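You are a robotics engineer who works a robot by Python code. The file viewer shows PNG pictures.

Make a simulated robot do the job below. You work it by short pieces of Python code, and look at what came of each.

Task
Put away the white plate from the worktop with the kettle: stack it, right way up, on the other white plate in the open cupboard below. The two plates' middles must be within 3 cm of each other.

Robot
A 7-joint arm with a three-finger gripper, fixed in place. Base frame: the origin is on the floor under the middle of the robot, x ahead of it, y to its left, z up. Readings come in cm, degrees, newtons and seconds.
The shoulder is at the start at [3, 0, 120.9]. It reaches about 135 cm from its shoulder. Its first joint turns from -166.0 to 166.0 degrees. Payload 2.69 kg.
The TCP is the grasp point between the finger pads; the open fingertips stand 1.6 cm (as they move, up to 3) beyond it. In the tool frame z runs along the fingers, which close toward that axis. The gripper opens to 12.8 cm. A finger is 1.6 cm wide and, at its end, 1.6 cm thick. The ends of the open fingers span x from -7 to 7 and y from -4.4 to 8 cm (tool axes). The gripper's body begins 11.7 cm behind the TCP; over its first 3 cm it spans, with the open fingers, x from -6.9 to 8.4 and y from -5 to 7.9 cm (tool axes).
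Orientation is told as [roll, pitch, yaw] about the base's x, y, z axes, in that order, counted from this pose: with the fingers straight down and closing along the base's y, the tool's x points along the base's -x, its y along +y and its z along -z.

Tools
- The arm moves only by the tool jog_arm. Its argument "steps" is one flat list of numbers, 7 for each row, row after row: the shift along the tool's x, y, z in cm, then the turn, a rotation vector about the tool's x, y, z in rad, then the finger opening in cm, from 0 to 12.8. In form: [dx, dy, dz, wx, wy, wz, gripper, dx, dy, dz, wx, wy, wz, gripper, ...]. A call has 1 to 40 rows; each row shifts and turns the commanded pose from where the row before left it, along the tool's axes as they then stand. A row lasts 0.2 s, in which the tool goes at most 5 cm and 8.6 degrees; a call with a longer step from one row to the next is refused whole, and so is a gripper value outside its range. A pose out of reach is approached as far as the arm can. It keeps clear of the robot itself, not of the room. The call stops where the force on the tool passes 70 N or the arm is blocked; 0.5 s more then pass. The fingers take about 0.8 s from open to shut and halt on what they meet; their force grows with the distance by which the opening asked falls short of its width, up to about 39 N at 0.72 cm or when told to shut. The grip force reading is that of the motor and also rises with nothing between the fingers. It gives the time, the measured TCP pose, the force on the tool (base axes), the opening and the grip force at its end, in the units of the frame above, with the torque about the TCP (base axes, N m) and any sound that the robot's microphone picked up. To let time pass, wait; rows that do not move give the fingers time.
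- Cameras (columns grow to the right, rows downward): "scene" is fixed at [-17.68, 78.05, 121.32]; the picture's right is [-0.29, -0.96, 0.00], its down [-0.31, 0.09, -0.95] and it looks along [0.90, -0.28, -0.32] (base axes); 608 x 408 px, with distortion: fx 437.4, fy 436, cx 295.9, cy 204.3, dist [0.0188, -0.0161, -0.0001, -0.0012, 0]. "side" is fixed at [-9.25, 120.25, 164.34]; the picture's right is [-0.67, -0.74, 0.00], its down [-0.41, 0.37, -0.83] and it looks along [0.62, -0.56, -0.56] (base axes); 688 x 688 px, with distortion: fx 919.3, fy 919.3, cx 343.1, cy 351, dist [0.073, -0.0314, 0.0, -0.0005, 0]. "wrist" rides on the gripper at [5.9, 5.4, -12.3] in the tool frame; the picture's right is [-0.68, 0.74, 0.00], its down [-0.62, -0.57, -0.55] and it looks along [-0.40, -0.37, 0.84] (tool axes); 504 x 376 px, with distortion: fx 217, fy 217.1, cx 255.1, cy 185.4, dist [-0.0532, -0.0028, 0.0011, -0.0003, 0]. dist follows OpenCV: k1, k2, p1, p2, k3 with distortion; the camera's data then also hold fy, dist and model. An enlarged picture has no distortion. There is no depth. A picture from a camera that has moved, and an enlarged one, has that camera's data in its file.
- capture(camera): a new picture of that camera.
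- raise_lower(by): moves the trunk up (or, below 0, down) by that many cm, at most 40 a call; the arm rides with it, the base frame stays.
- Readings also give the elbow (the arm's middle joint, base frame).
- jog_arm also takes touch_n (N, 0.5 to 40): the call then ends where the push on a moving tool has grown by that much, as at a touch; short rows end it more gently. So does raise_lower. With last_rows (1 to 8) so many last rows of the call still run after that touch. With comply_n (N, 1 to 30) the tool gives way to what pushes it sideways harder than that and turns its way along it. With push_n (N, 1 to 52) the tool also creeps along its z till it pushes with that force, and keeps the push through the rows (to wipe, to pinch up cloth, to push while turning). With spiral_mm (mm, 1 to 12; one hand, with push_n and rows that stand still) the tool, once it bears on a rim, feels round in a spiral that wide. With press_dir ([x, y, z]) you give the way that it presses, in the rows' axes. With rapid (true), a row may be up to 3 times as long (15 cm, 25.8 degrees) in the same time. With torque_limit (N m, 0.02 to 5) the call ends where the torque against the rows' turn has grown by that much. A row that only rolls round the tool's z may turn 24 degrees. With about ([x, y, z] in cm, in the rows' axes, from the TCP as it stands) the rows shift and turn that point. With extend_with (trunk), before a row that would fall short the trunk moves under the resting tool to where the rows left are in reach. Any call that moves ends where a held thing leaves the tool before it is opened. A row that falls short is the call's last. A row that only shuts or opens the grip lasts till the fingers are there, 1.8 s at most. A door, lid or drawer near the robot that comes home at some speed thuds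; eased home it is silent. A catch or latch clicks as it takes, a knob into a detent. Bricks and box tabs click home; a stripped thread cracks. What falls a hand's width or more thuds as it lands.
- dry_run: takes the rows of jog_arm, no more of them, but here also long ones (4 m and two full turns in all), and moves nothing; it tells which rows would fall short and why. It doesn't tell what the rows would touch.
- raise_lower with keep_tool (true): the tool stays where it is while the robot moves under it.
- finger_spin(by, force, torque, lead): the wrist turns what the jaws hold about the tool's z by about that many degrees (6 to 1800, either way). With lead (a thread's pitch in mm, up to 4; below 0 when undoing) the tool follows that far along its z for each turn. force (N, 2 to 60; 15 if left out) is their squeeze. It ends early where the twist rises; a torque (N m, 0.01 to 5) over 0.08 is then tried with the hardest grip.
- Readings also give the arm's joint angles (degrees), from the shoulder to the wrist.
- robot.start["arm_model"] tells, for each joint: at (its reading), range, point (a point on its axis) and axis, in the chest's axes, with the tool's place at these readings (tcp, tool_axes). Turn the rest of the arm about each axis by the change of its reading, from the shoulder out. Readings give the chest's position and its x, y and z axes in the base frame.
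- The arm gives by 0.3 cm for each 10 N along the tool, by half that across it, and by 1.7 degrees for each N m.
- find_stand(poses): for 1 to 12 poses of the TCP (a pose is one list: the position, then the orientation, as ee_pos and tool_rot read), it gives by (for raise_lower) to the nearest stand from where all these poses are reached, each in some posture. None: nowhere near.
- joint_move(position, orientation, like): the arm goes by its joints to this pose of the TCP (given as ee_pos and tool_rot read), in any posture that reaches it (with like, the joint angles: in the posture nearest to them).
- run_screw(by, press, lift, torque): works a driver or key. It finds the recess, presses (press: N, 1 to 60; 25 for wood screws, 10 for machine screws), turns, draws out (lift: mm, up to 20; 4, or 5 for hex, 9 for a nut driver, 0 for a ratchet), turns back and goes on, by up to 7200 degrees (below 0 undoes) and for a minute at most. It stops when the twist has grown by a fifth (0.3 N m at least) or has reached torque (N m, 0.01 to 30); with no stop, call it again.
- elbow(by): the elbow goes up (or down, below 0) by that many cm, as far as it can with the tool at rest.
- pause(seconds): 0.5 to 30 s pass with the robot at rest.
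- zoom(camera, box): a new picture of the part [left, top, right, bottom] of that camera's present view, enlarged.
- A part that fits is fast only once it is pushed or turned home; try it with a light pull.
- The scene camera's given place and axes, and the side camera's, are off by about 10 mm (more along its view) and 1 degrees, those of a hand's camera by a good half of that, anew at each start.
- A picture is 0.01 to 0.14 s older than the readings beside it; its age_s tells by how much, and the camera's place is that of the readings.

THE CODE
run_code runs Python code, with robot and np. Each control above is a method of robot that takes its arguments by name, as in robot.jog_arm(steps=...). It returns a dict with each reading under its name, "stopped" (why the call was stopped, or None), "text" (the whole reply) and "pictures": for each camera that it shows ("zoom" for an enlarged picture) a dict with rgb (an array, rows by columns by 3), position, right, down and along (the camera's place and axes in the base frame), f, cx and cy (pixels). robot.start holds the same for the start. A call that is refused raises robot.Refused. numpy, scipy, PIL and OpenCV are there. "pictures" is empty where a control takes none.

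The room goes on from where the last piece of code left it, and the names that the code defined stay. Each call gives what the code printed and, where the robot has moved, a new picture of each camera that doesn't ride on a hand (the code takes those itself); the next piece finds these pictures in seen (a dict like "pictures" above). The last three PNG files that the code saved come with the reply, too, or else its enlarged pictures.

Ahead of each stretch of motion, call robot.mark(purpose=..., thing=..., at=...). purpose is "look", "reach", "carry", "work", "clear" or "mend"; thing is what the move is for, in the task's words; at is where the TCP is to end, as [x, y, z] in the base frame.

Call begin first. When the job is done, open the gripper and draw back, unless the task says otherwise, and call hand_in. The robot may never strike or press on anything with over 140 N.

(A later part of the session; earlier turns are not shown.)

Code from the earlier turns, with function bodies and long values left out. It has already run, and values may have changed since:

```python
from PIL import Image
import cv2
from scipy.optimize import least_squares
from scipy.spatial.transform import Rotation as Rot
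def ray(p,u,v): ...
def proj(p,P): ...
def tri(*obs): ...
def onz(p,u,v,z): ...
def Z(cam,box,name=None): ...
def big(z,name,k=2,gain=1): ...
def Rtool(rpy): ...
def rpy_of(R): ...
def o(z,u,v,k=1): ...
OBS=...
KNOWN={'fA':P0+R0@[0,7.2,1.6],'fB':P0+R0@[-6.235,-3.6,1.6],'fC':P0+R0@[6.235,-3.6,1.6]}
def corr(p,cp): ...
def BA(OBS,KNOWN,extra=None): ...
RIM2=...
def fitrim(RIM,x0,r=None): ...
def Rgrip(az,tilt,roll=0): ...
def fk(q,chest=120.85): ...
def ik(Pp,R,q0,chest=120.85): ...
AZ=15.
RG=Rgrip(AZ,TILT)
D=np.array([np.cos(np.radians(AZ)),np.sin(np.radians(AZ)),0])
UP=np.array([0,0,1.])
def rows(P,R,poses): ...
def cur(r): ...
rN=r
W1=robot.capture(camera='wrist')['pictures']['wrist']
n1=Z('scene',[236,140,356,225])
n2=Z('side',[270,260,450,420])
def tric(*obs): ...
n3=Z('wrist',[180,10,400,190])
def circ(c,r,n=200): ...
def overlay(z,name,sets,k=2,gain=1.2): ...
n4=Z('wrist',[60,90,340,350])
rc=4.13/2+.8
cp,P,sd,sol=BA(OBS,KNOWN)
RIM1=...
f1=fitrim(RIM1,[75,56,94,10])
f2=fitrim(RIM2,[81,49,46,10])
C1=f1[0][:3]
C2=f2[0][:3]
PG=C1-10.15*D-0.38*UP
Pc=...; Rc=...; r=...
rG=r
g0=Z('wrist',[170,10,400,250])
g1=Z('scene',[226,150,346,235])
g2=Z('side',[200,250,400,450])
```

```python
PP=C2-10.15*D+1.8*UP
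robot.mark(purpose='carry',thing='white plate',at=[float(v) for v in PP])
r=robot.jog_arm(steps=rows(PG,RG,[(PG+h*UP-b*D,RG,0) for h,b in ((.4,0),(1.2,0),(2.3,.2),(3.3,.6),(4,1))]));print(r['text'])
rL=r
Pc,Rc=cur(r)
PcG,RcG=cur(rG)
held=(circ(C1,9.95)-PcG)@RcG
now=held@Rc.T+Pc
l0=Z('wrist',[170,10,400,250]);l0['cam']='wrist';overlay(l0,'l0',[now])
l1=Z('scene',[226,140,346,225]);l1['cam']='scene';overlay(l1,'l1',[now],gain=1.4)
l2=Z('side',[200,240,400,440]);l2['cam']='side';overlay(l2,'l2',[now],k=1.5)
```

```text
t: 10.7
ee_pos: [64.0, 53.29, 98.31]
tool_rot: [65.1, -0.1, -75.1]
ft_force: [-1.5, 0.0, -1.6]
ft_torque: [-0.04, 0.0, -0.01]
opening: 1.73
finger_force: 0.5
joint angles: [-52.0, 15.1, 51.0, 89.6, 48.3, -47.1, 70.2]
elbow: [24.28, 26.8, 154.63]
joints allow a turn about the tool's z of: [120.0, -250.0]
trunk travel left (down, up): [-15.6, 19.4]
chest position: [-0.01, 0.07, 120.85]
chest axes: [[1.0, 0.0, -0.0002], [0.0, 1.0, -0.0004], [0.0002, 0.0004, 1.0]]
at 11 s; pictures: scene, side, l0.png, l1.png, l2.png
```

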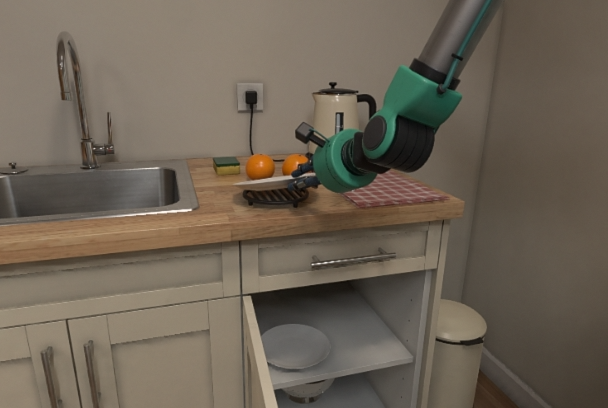

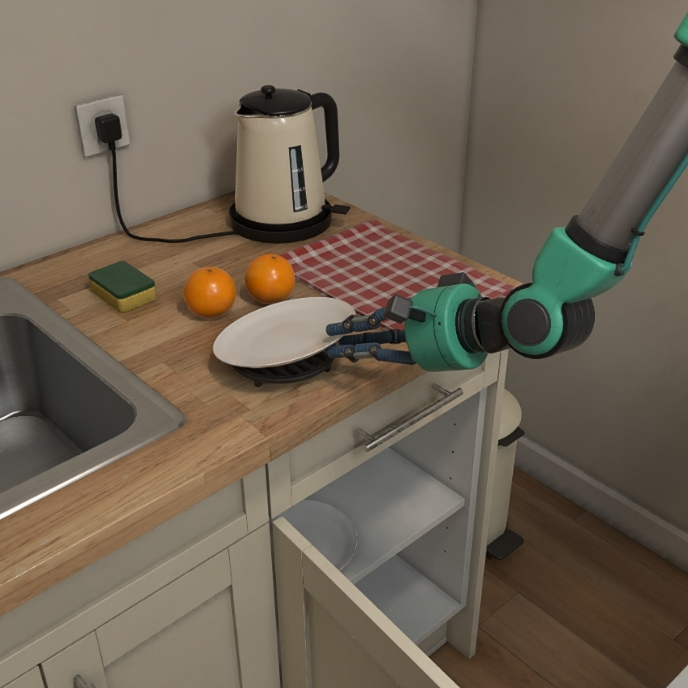

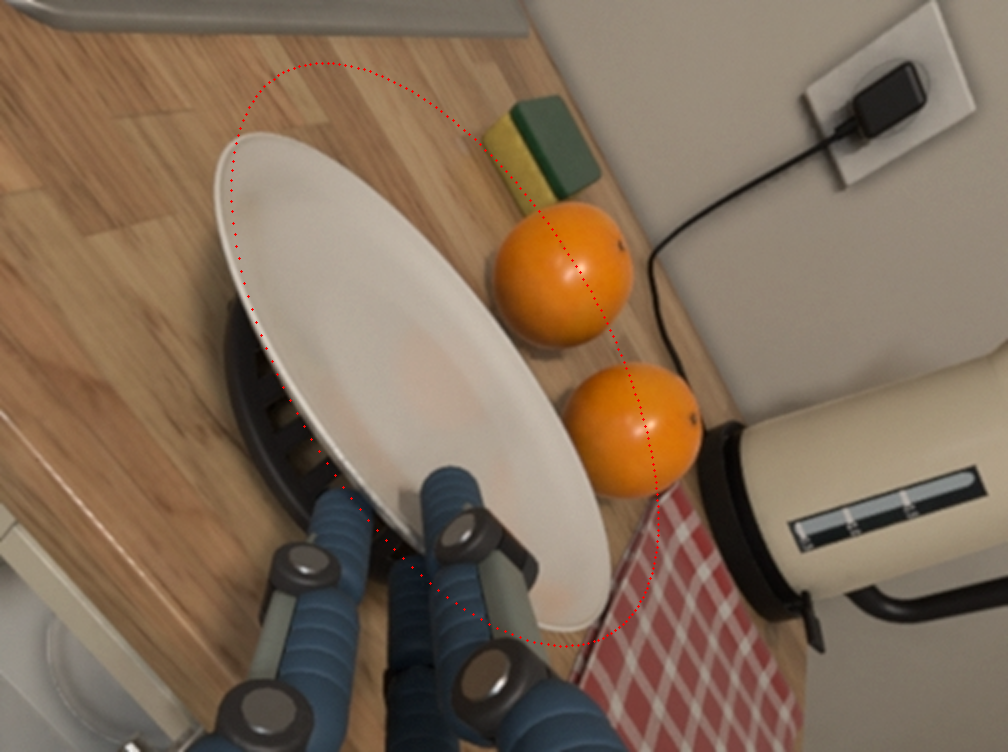

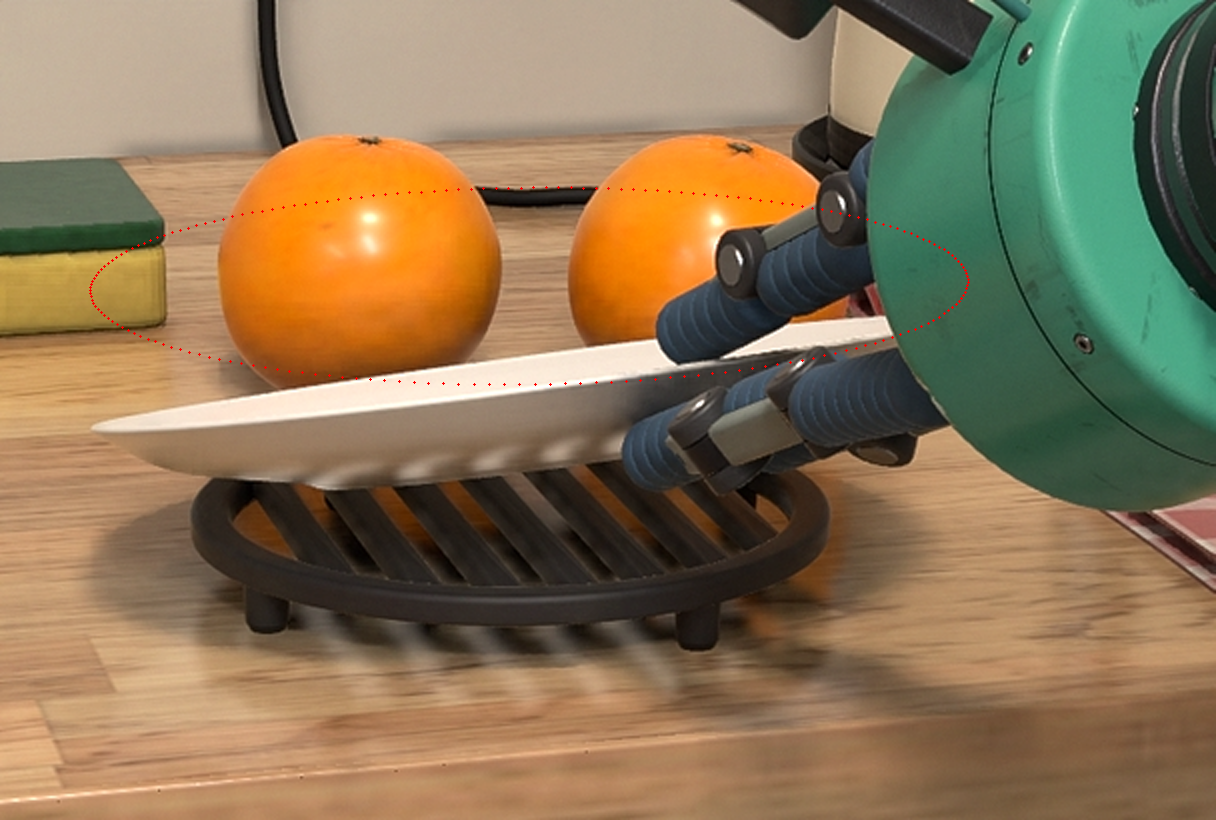

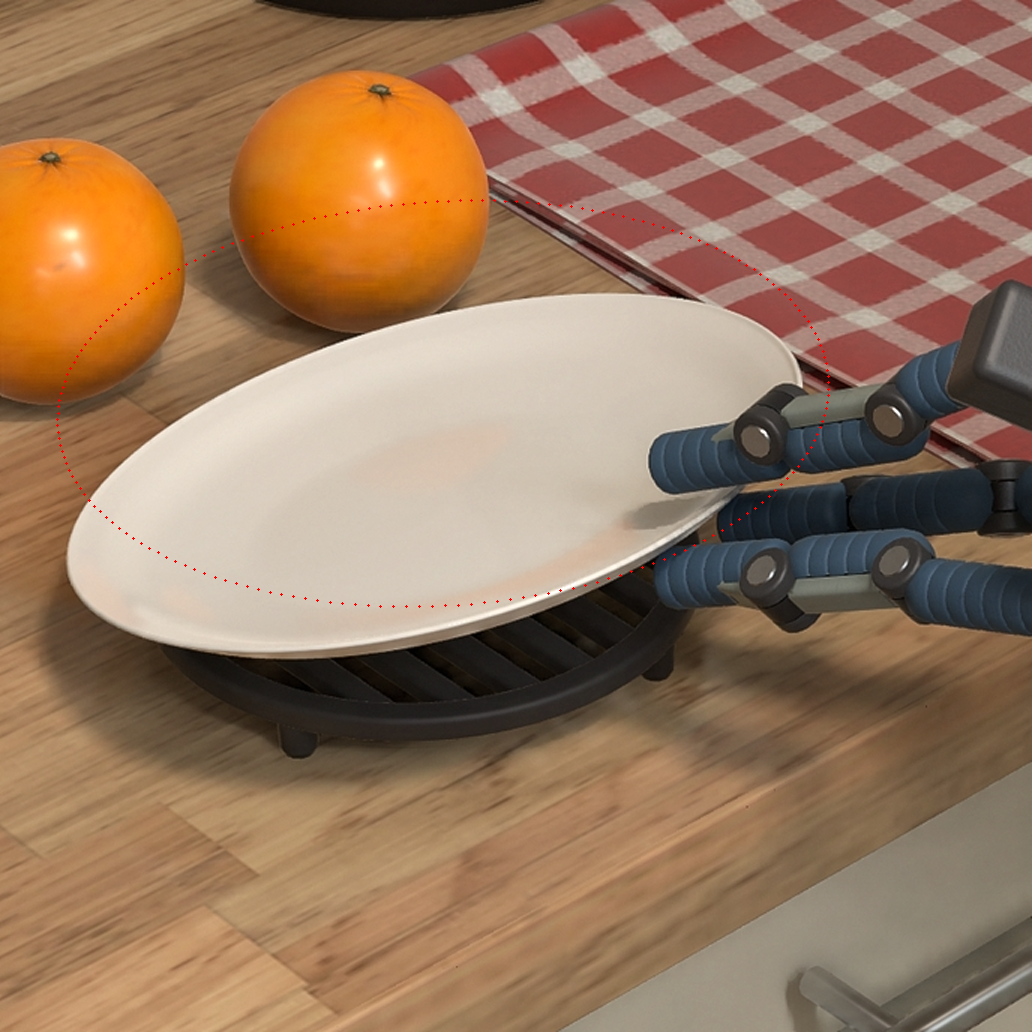

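```python
print({k:v for k,v in rL.items() if k not in('pictures','text')})
print(np.array(rows(PG,RG,[(PG+h*UP-b*D,RG,0) for h,b in ((.4,0),(1.2,0),(2.3,.2),(3.3,.6),(4,1))])).reshape(-1,7))
c=robot.capture(camera='wrist');print(c['text']);print([k for k in c])
l3=Z('side',[290,290,405,405]);l3['cam']='side';big(l3,'l3',1.5,1.3)
l4=Z('wrist',[215,130,315,205]);l4['cam']='wrist';big(l4,'l4',2,1.5)
```

```text
{'stopped': None, 't': 10.7, 'ee_pos': [64.0, 53.29, 98.31], 'tool_rot': [65.1, -0.1, -75.1], 'ft_force': [-1.5, 0.0, -1.6], 'ft_torque': [-0.04, 0.0, -0.01], 'opening': 1.73, 'finger_force': 0.5, 'joint angles': [-52.0, 15.1, 51.0, 89.6, 48.3, -47.1, 70.2], 'elbow': [24.28, 26.8, 154.63], "joints allow a turn about the tool's z of": [120.0, -250.0], 'trunk travel left (down, up)': [-15.6, 19.4], 'chest position': [-0.01, 0.07, 120.85], 'chest axes': [[1.0, 0.0, -0.0002], [0.0, 1.0, -0.0004], [0.0002, 0.0004, 1.0]]}
[[ 0.    0.36 -0.17  0.    0.    0.    0.  ]
 [ 0.    0.73 -0.34  0.    0.    0.    0.  ]
 [-0.    0.91 -0.65  0.    0.    0.    0.  ]
 [ 0.    0.74 -0.79  0.    0.    0.    0.  ]
 [-0.    0.47 -0.66  0.    0.    0.    0.  ]]
taken
['stopped', 'text', 'taken', 'pictures']
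at 11 s; pictures: l3.png, l4.png
```

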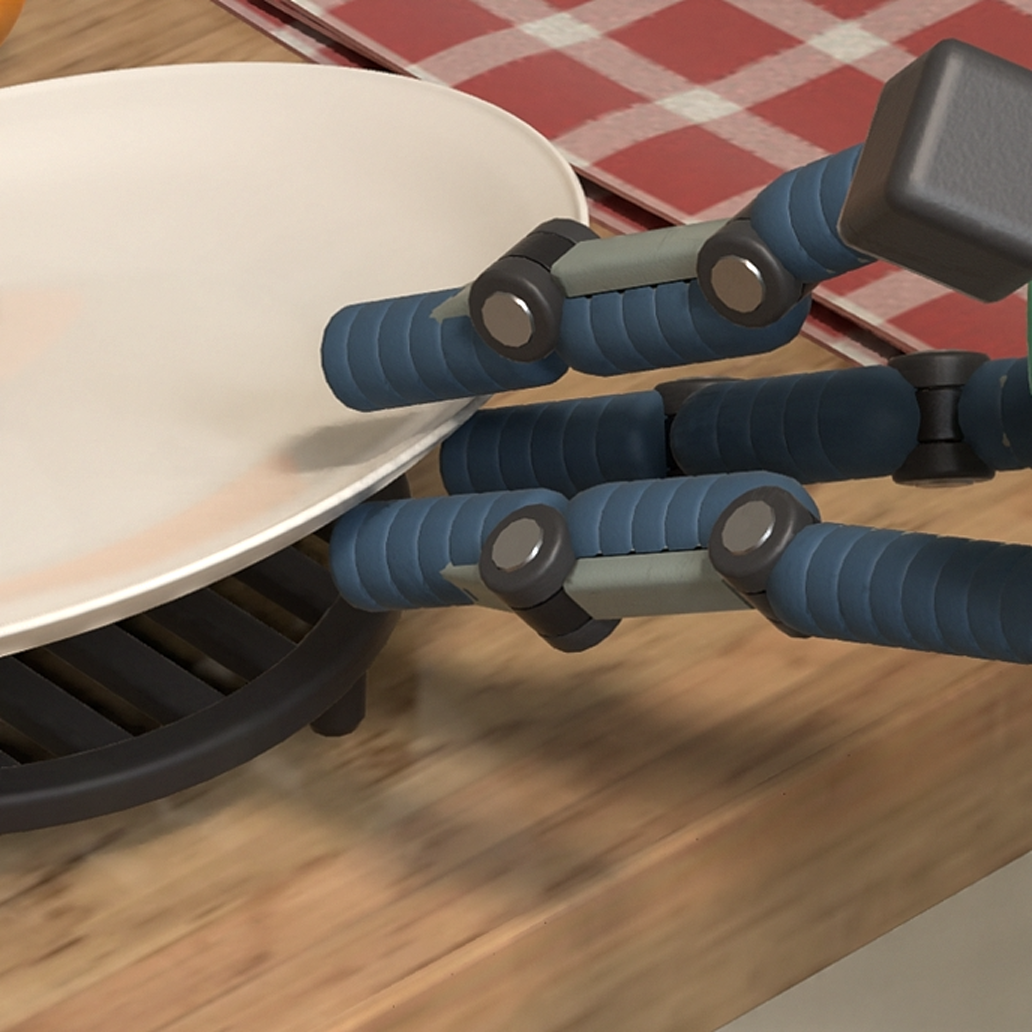

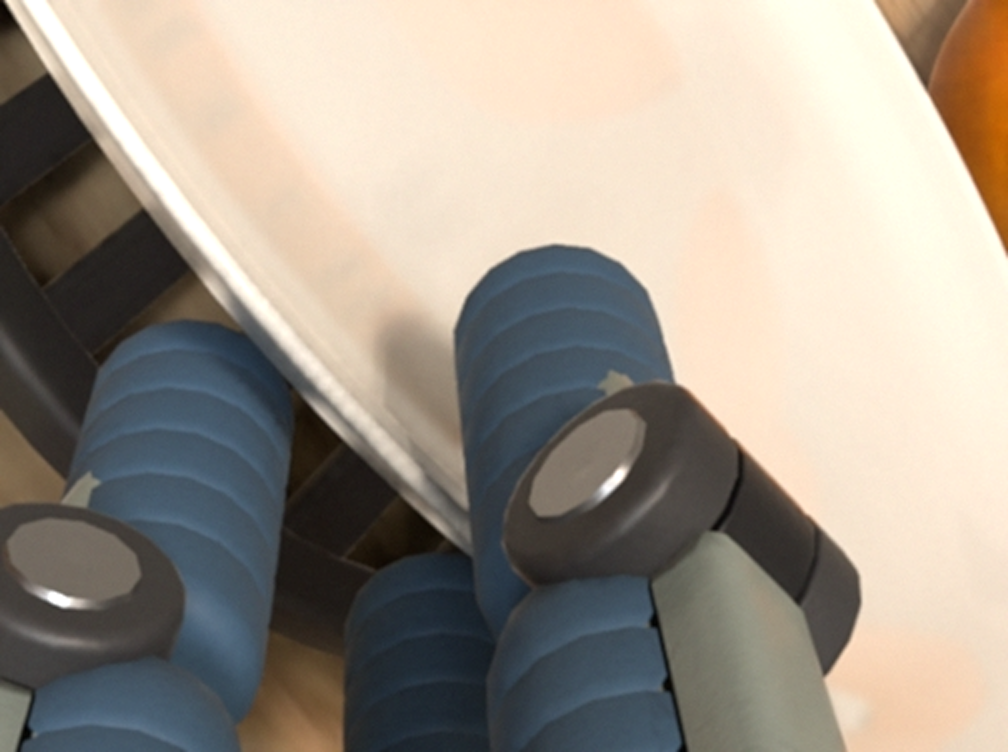

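```python
l5=Z('scene',[226,150,326,217]);l5['cam']='scene'
def circ6(x,r=9.95,n=200,dz=0):
    Rp=Rot.from_rotvec([x[3],x[4],0]).as_matrix()
    return circ([0,0,dz],r,n)@Rp.T+x[:3]
def fit6(RIM,x0,r=9.95):
    def res(x):
        out=[];cc=circ6(x,r,3000);ca={}
        for z,u,v in RIM:
            if id(z) not in ca: ca[id(z)]=proj(corr(z,cp),cc)
            pp=ca[id(z)];d=pp-[u,v];i=min(np.argmin((d**2).sum(1)),2998)
            t=pp[i+1]-pp[i];t/=np.linalg.norm(t);out.append(d[i,0]*t[1]-d[i,1]*t[0])
        return np.array(out)
    so=least_squares(res,x0,x_scale=[1,1,1,.1,.1]);return so.x,so.fun
RL=[o(l2,*p,1.5) for p in [(66,560),(290,659),(580,293),(395,326),(802,378),(520,615),(690,531),(160,643),(200,407),(700,302)]]+[o(l0,*p,2) for p in [(215,190),(258,132),(611,580),(565,631),(565,425),(350,486),(236,295),(400,222)]]
xl,fl=fit6(RL,np.array([75,56,96,-.08,.3]));print(xl,np.degrees(xl[3:]),fl)
Rp=Rot.from_rotvec([xl[3],xl[4],0]).as_matrix()
Pc,Rc=cur(rL)
ct=(circ6(xl,n=2000)-Pc)@Rc;print('near rim in tool',ct[np.argmin(ct[:,2])],'at grip',held[np.argmin(held[:,2])])
for nm,ob,rr in (('k1 now',[o(l1,731,264,2),o(l3,507,319,1.5)],rL),('k1 then',[o(l1,731,264,2),o(l2,757,441,1.5)],rL),('k3 now',[o(l1,692,411,2),o(l3,518,543,1.5)],rL),('k3 then',[o(l1,692,411,2),o(l2,762,574,1.5)],rL),
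   ('k1 grip',[o(g1,707,351,2),o(g2,731,517,1.5)],rG),('k3 grip',[o(g1,676,465,2),o(g2,736,623,1.5)],rG),('tip grip',[o(g1,663,400,2),o(g2,638,534,1.5)],rG),('tipL grip',[o(g1,635,503,2),o(g2,642,624,1.5)],rG),('tip now',[o(l1,685,329,2),o(l3,343,357,1.5)],rL),('tipL now',[o(l1,650,456,2),o(l3,353,557,1.5)],rL)):
    p,e=tric(*ob);a,b=cur(rr);print(nm,e,b.T@(p-a))
overlay(l5,'l5',[circ6(xl),circ6(xl,8.4,dz=-1.1),circ6(xl,5.5,dz=-2.05)],gain=1.3)
```

```text
[74.37 55.97 95.83 -0.08  0.23] [-4.59 13.43] [ 0.35  0.92  0.59 -0.87 -1.5   0.85 -2.01 -2.27 -0.73  0.02 -1.47  1.75
  1.29  0.24  1.64  3.13  0.68 -2.63]
near rim in tool [-0.11  0.41  0.98] at grip [-0.15  0.26  0.27]
k1 now [0.02, 0.02] [ 0.95  2.26 -1.05]
k1 then [0.01, 0.01] [ 0.97  2.26 -1.1 ]
k3 now [0.04, 0.04] [ 2.47 -0.56 -0.96]
k3 then [0.0, 0.0] [ 2.55 -0.6  -1.03]
k1 grip [0.02, 0.02] [ 1.01  1.91 -1.08]
k3 grip [0.0, 0.0] [ 2.37 -0.36 -1.19]
tip grip [0.08, 0.08] [0.13 1.32 2.87]
tipL grip [0.03, 0.03] [ 1.24 -0.76  2.92]
tip now [0.07, 0.07] [0.01 1.63 3.  ]
tipL now [0.03, 0.03] [ 1.47 -0.93  3.01]
at 11 s; pictures: l5.png
```

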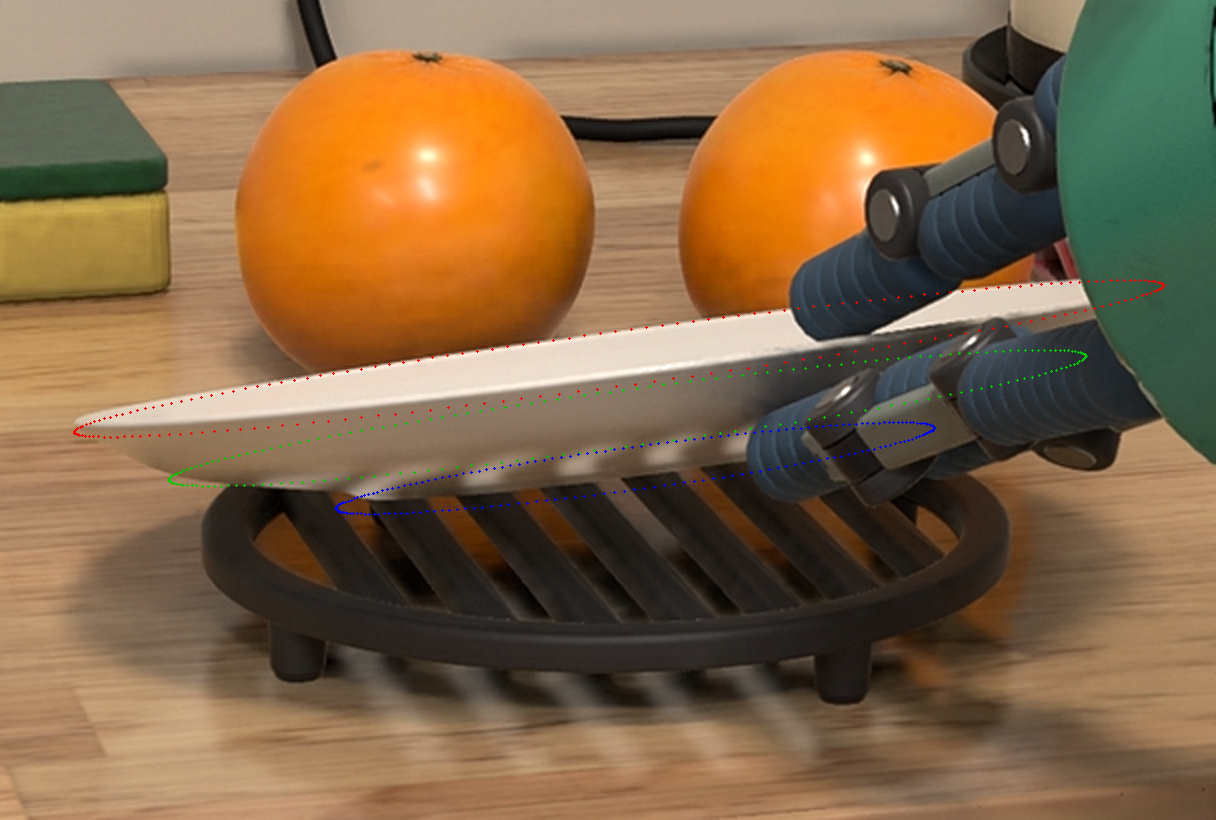

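```python
Pc,Rc=cur(rL)
ang=np.array([xl[3],xl[4],0]);dd=np.array([ang[1],-ang[0],0]);dd/=np.linalg.norm(dd)
piv=xl[:3]+Rp@(5.4*dd-2.0*UP)
con=Pc+Rc@[0,-.03,2.8]
Clev=piv+Rp.T@(xl[:3]-piv);print(piv,Clev)
poses=[]
for t in (.08,.22,.4,.58,.74,.87,.96,1.03):
    c=piv+Rot.from_rotvec(-ang*t).as_matrix()@(con-piv)
    R=Rgrip(AZ,25-4*min(t,1));poses.append((c-R@[0,-.03,2.8],R,2.1 if t<1 else 3.0))
poses.append((poses[-1][0]-.1*UP,poses[-1][1],3.0))
print(np.array([p[0] for p in poses]))
robot.mark(purpose='mend',thing='white plate',at=[float(v) for v in poses[-1][0]])
r=robot.jog_arm(steps=rows(Pc,Rc,poses));print(r['text']);rD=r
m0=Z('wrist',[170,10,400,250]);m0['cam']='wrist';overlay(m0,'m0',[circ([Clev[0],Clev[1],94.7],9.95)])
m1=Z('scene',[226,150,346,235]);m1['cam']='scene';overlay(m1,'m1',[circ([Clev[0],Clev[1],94.7],9.95)],gain=1.4)
m2=Z('side',[200,250,400,450]);m2['cam']='side';overlay(m2,'m2',[circ([Clev[0],Clev[1],94.7],9.95)],k=1.5)
```

```text
[78.86 57.5  92.57] [73.75 55.76 94.57]
[[63.91 53.25 98.04]
 [63.77 53.21 97.57]
 [63.61 53.15 96.94]
 [63.47 53.11 96.32]
 [63.37 53.07 95.75]
 [63.3  53.05 95.29]
 [63.26 53.04 94.98]
 [63.24 53.03 94.73]
 [63.24 53.03 94.63]]
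t: 13.0
ee_pos: [63.26, 53.05, 94.53]
tool_rot: [69.1, 0.4, -74.7]
ft_force: [-0.4, -0.3, -0.4]
ft_torque: [-0.01, 0.02, -0.03]
opening: 2.92
finger_force: 0.0
joint angles: [-52.8, 18.3, 54.7, 87.1, 44.5, -54.0, 75.6]
elbow: [24.89, 28.64, 150.89]
joints allow a turn about the tool's z of: [100.0, -250.0]
trunk travel left (down, up): [-15.6, 19.4]
chest position: [-0.04, 0.05, 120.85]
chest axes: [[1.0, 0.0, 0.0], [0.0, 1.0, -0.0001], [0.0, 0.0001, 1.0]]
at 13 s; pictures: scene, side, m0.png, m1.png, m2.png
```

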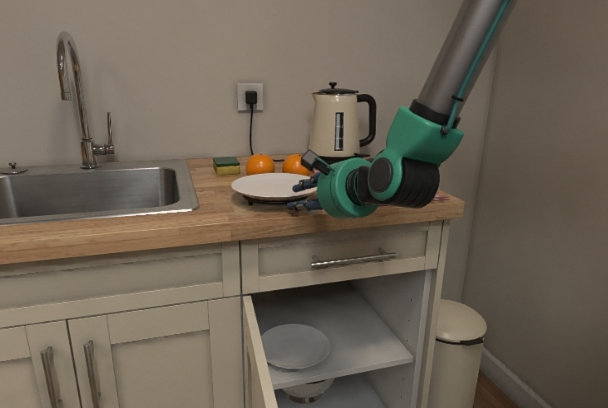

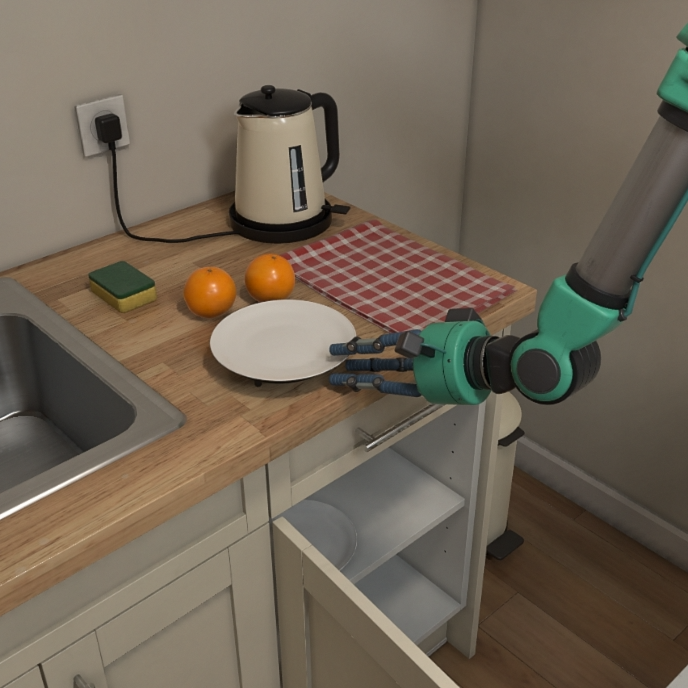

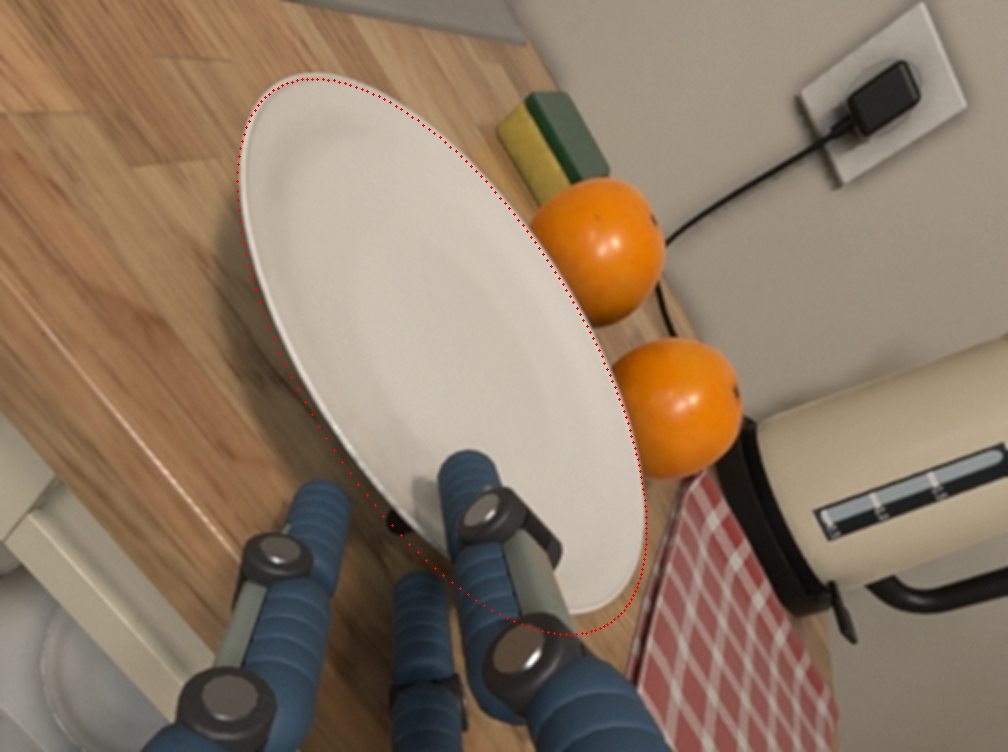

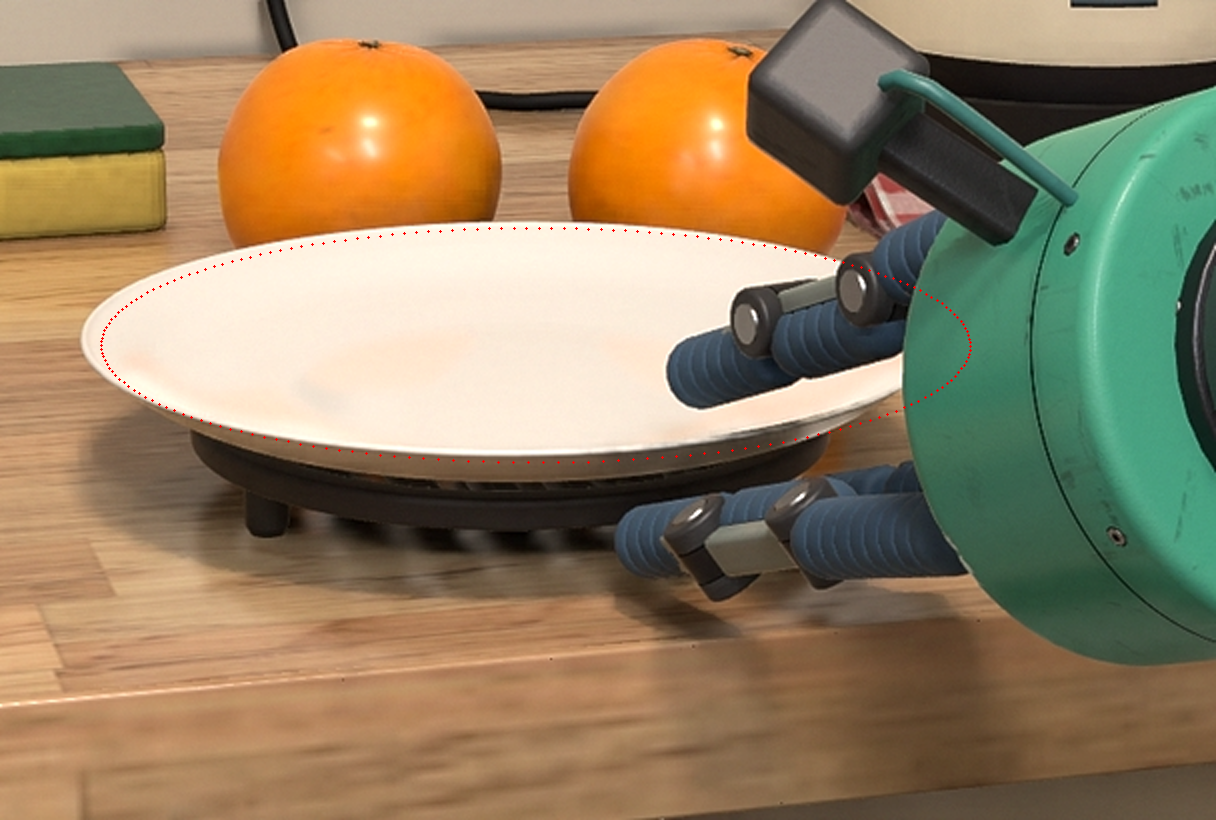

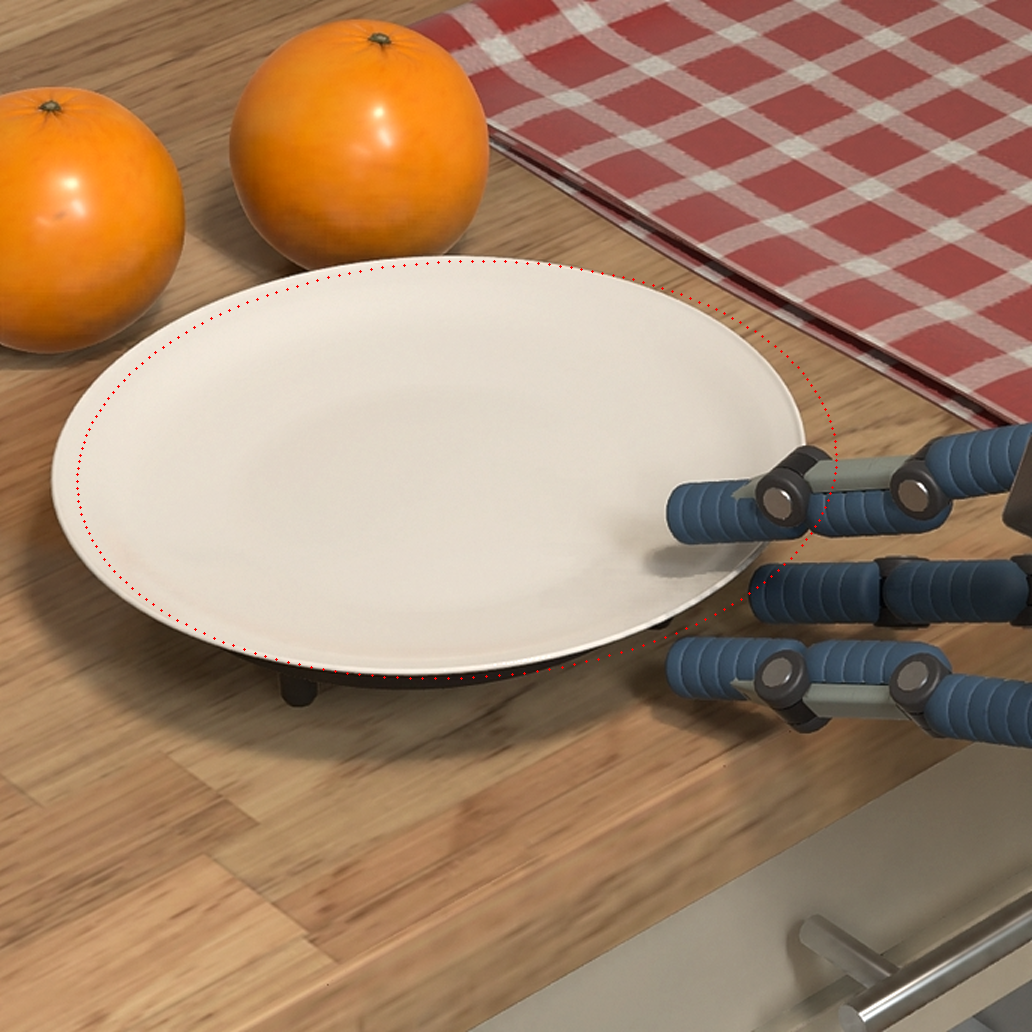

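```python
RM=[o(m2,*p,1.5) for p in [(51,478),(455,255),(400,675),(805,440),(660,621),(245,653),(325,266),(130,346)]]+[o(m1,*p,2) for p in [(80,340),(520,221),(520,457),(235,245),(835,259)]]+[o(m0,*p,2) for p in [(315,72),(238,185),(645,500),(578,614),(393,508),(530,220),(615,360)]]
fm=fitrim(RM,[74.4,56.1,94.7,9.95]);print(fm)
C1b=fm[0][:3]
assert np.linalg.norm(C1b-[74.4,56.15,94.7])<.4
RG2=Rgrip(AZ,21)
PG2=C1b-9.65*D-0.48*UP
Pc,Rc=cur(rD)
robot.mark(purpose='mend',thing='white plate',at=[float(v) for v in PG2])
r=robot.jog_arm(steps=rows(Pc,Rc,[((Pc+PG2)/2,RG2,3.0),(PG2,RG2,3.0)]),touch_n=6);print(r['text'])
if r['stopped'] is None:
    r=robot.jog_arm(steps=[0,0,0,0,0,0,0]*3);print(r['text'])
rG=r
g0=Z('wrist',[170,10,400,250]);g0['cam']='wrist';overlay(g0,'g0',[circ(C1b,9.95)])
g1=Z('scene',[226,150,346,235]);g1['cam']='scene';overlay(g1,'g1',[circ(C1b,9.95)],gain=1.4)
g2=Z('side',[200,250,400,450]);g2['cam']='side';overlay(g2,'g2',[circ(C1b,9.95)],k=1.5)
```

```text
(array([74.41, 56.12, 94.7 ,  9.99]), array([-1.24,  0.41,  1.01, -3.02, -1.  , -0.15,  1.08,  0.16, -0.57,
        0.48,  1.04,  2.09,  0.46, -2.68,  2.9 ,  0.32,  0.44,  3.07,
        1.56,  3.56]))
t: 14.2
ee_pos: [65.32, 53.54, 94.11]
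tool_rot: [68.8, -0.2, -75.1]
ft_force: [0.7, 0.7, -0.2]
ft_torque: [0.0, 0.0, -0.05]
opening: 2.92
finger_force: 0.1
joint angles: [-51.7, 20.2, 53.7, 85.0, 44.9, -52.8, 74.0]
elbow: [26.04, 29.34, 150.2]
joints allow a turn about the tool's z of: [110.0, -250.0]
trunk travel left (down, up): [-15.6, 19.4]
chest position: [-0.03, 0.06, 120.85]
chest axes: [[1.0, 0.0, -0.0001], [0.0, 1.0, -0.0003], [0.0001, 0.0003, 1.0]]
t: 15.9
ee_pos: [65.37, 53.65, 94.28]
tool_rot: [68.6, -0.3, -75.2]
ft_force: [-0.1, -0.3, -1.0]
mean force: [-0.21, 0.09, -0.09]
ft_torque: [-0.04, 0.29, 0.01]
opening: 1.06
finger_force: 39.2
joint angles: [-51.7, 20.1, 53.6, 85.1, 45.0, -52.5, 73.7]
elbow: [26.03, 29.4, 150.33]
joints allow a turn about the tool's z of: [110.0, -250.0]
trunk travel left (down, up): [-15.6, 19.4]
chest position: [-0.03, 0.05, 120.85]
chest axes: [[1.0, 0.0, -0.0001], [0.0, 1.0, -0.0001], [0.0001, 0.0001, 1.0]]
at 16 s; pictures: scene, side, g0.png, g1.png, g2.png
```

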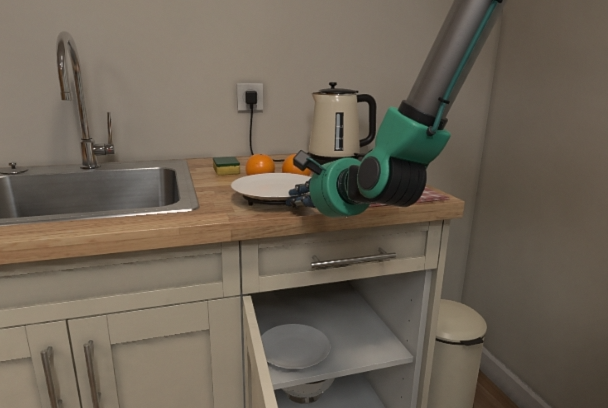

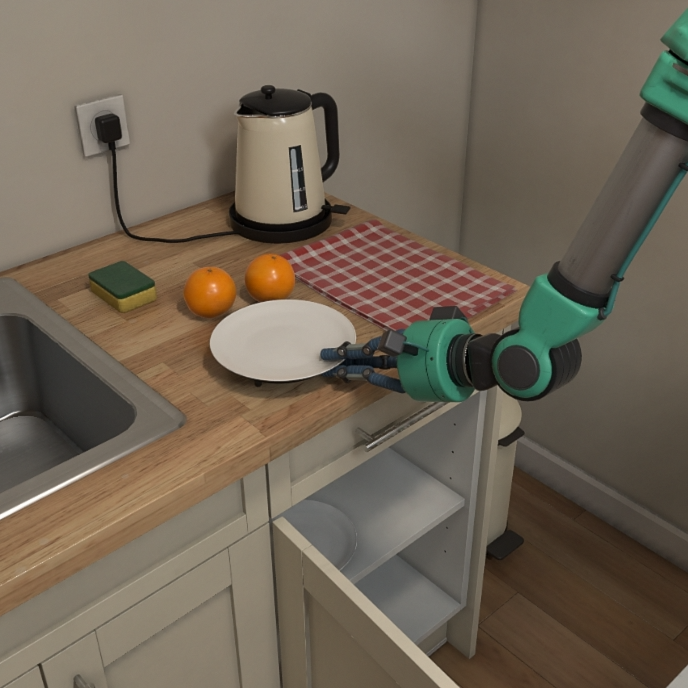

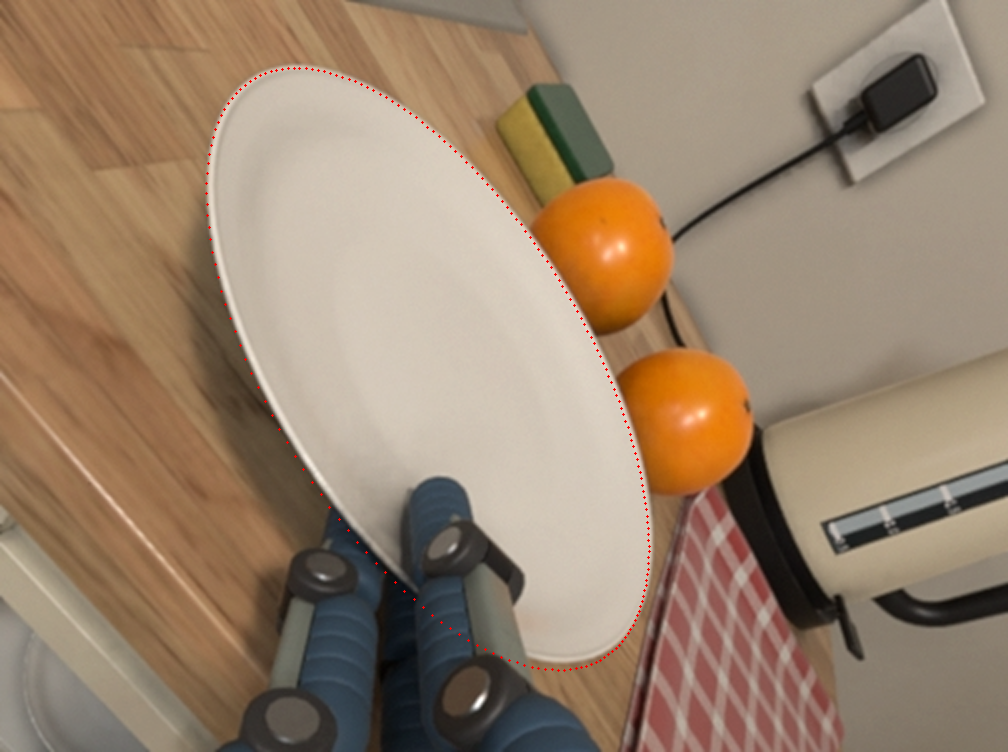

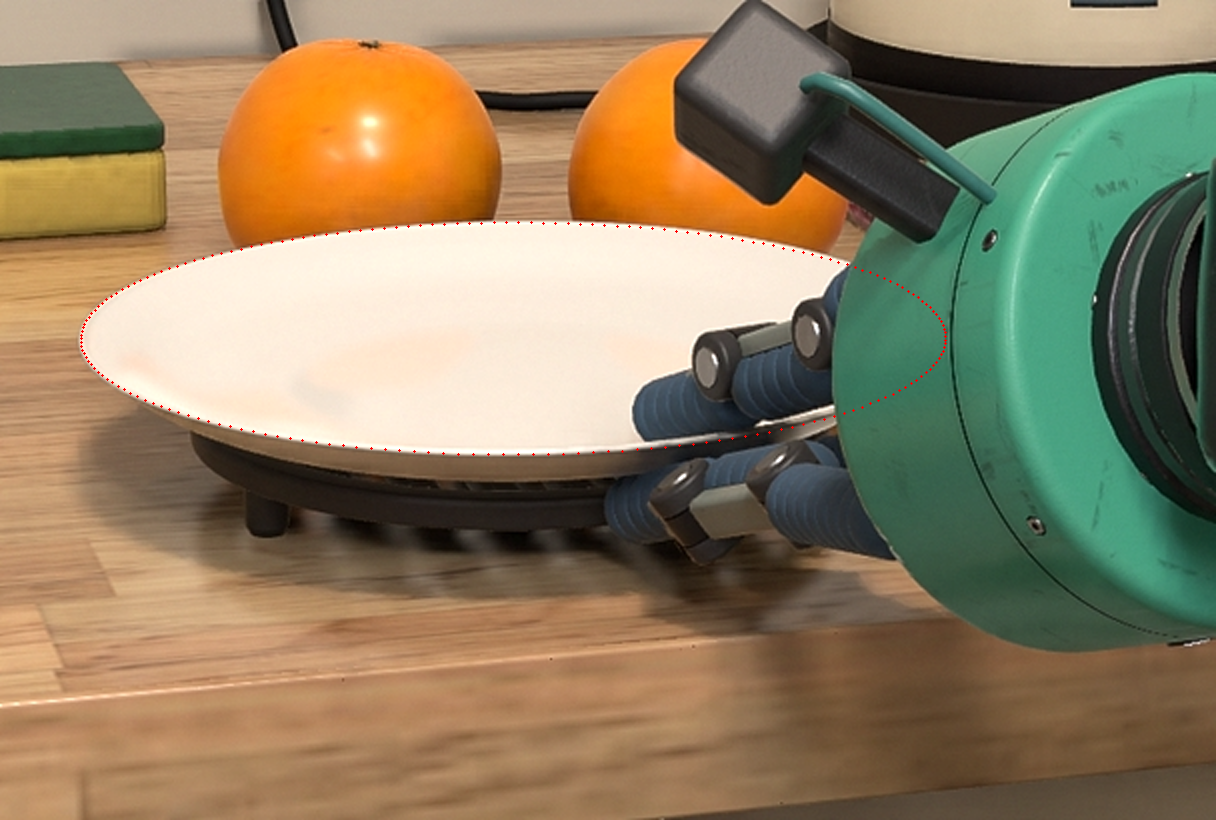

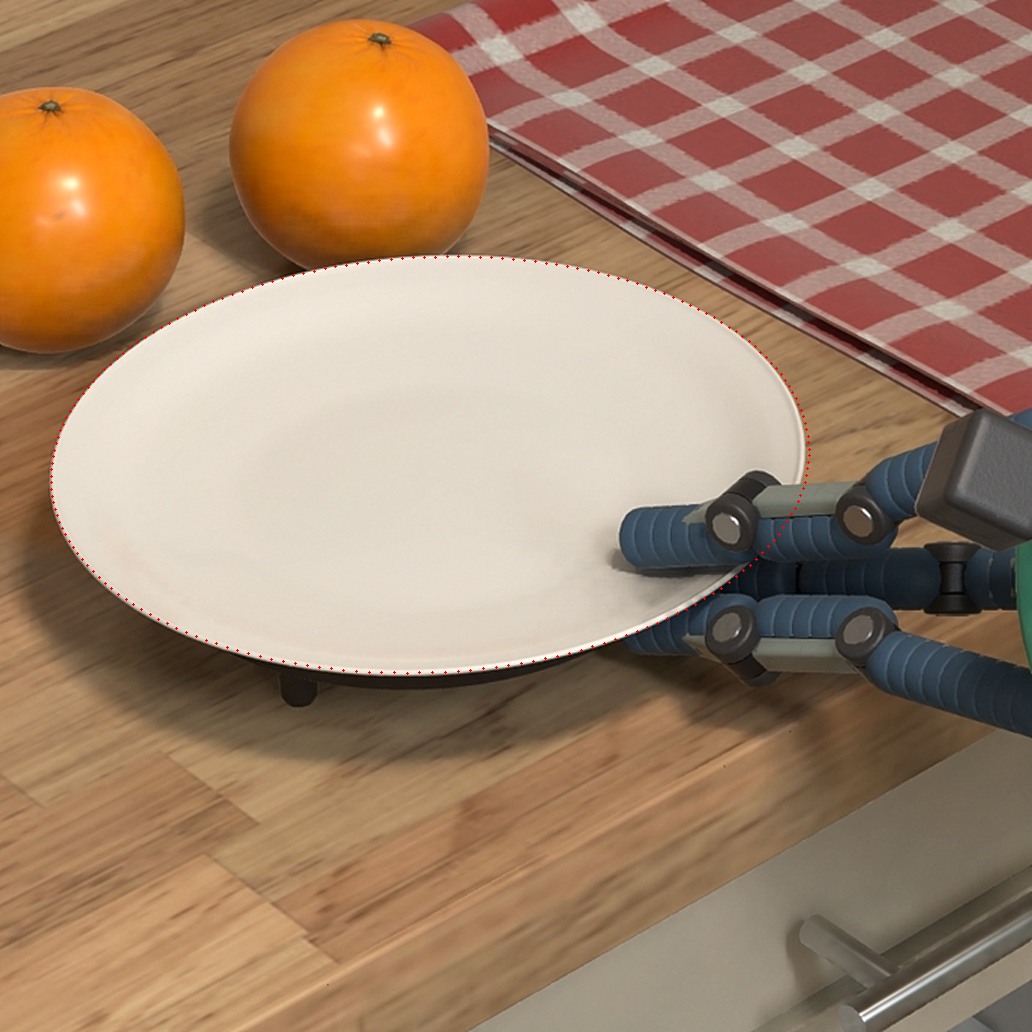

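```python
PP=C2-9.5*D+1.8*UP
robot.mark(purpose='carry',thing='white plate',at=[float(v) for v in PP])
PcG,RcG=cur(rG)
r=robot.jog_arm(steps=rows(PcG,RcG,[(PcG+h*UP,RcG,0) for h in (.3,.9,1.7,2.5,3.1,3.5)]));print(r['text'])
rL=r
Pc,Rc=cur(r)
held=(circ(C1b,9.95)-PcG)@RcG
now=held@Rc.T+Pc
l0=Z('wrist',[170,10,400,250]);l0['cam']='wrist';overlay(l0,'l0',[now])
l1=Z('scene',[226,140,346,225]);l1['cam']='scene';overlay(l1,'l1',[now],gain=1.4)
l2=Z('side',[200,240,400,440]);l2['cam']='side';overlay(l2,'l2',[now],k=1.5)
```

```text
t: 17.4
ee_pos: [64.98, 53.69, 97.85]
tool_rot: [69.1, -0.4, -75.2]
ft_force: [-0.9, 0.8, -2.5]
ft_torque: [-0.1, 0.32, 0.0]
opening: 1.06
finger_force: 38.8
joint angles: [-52.1, 16.8, 52.5, 87.4, 46.4, -51.5, 71.7]
elbow: [24.67, 27.72, 153.04]
joints allow a turn about the tool's z of: [110.0, -250.0]
trunk travel left (down, up): [-15.6, 19.4]
chest position: [-0.03, 0.05, 120.85]
chest axes: [[1.0, 0.0, -0.0001], [0.0, 1.0, -0.0002], [0.0001, 0.0002, 1.0]]
at 17 s; pictures: scene, side, l0.png, l1.png, l2.png
```

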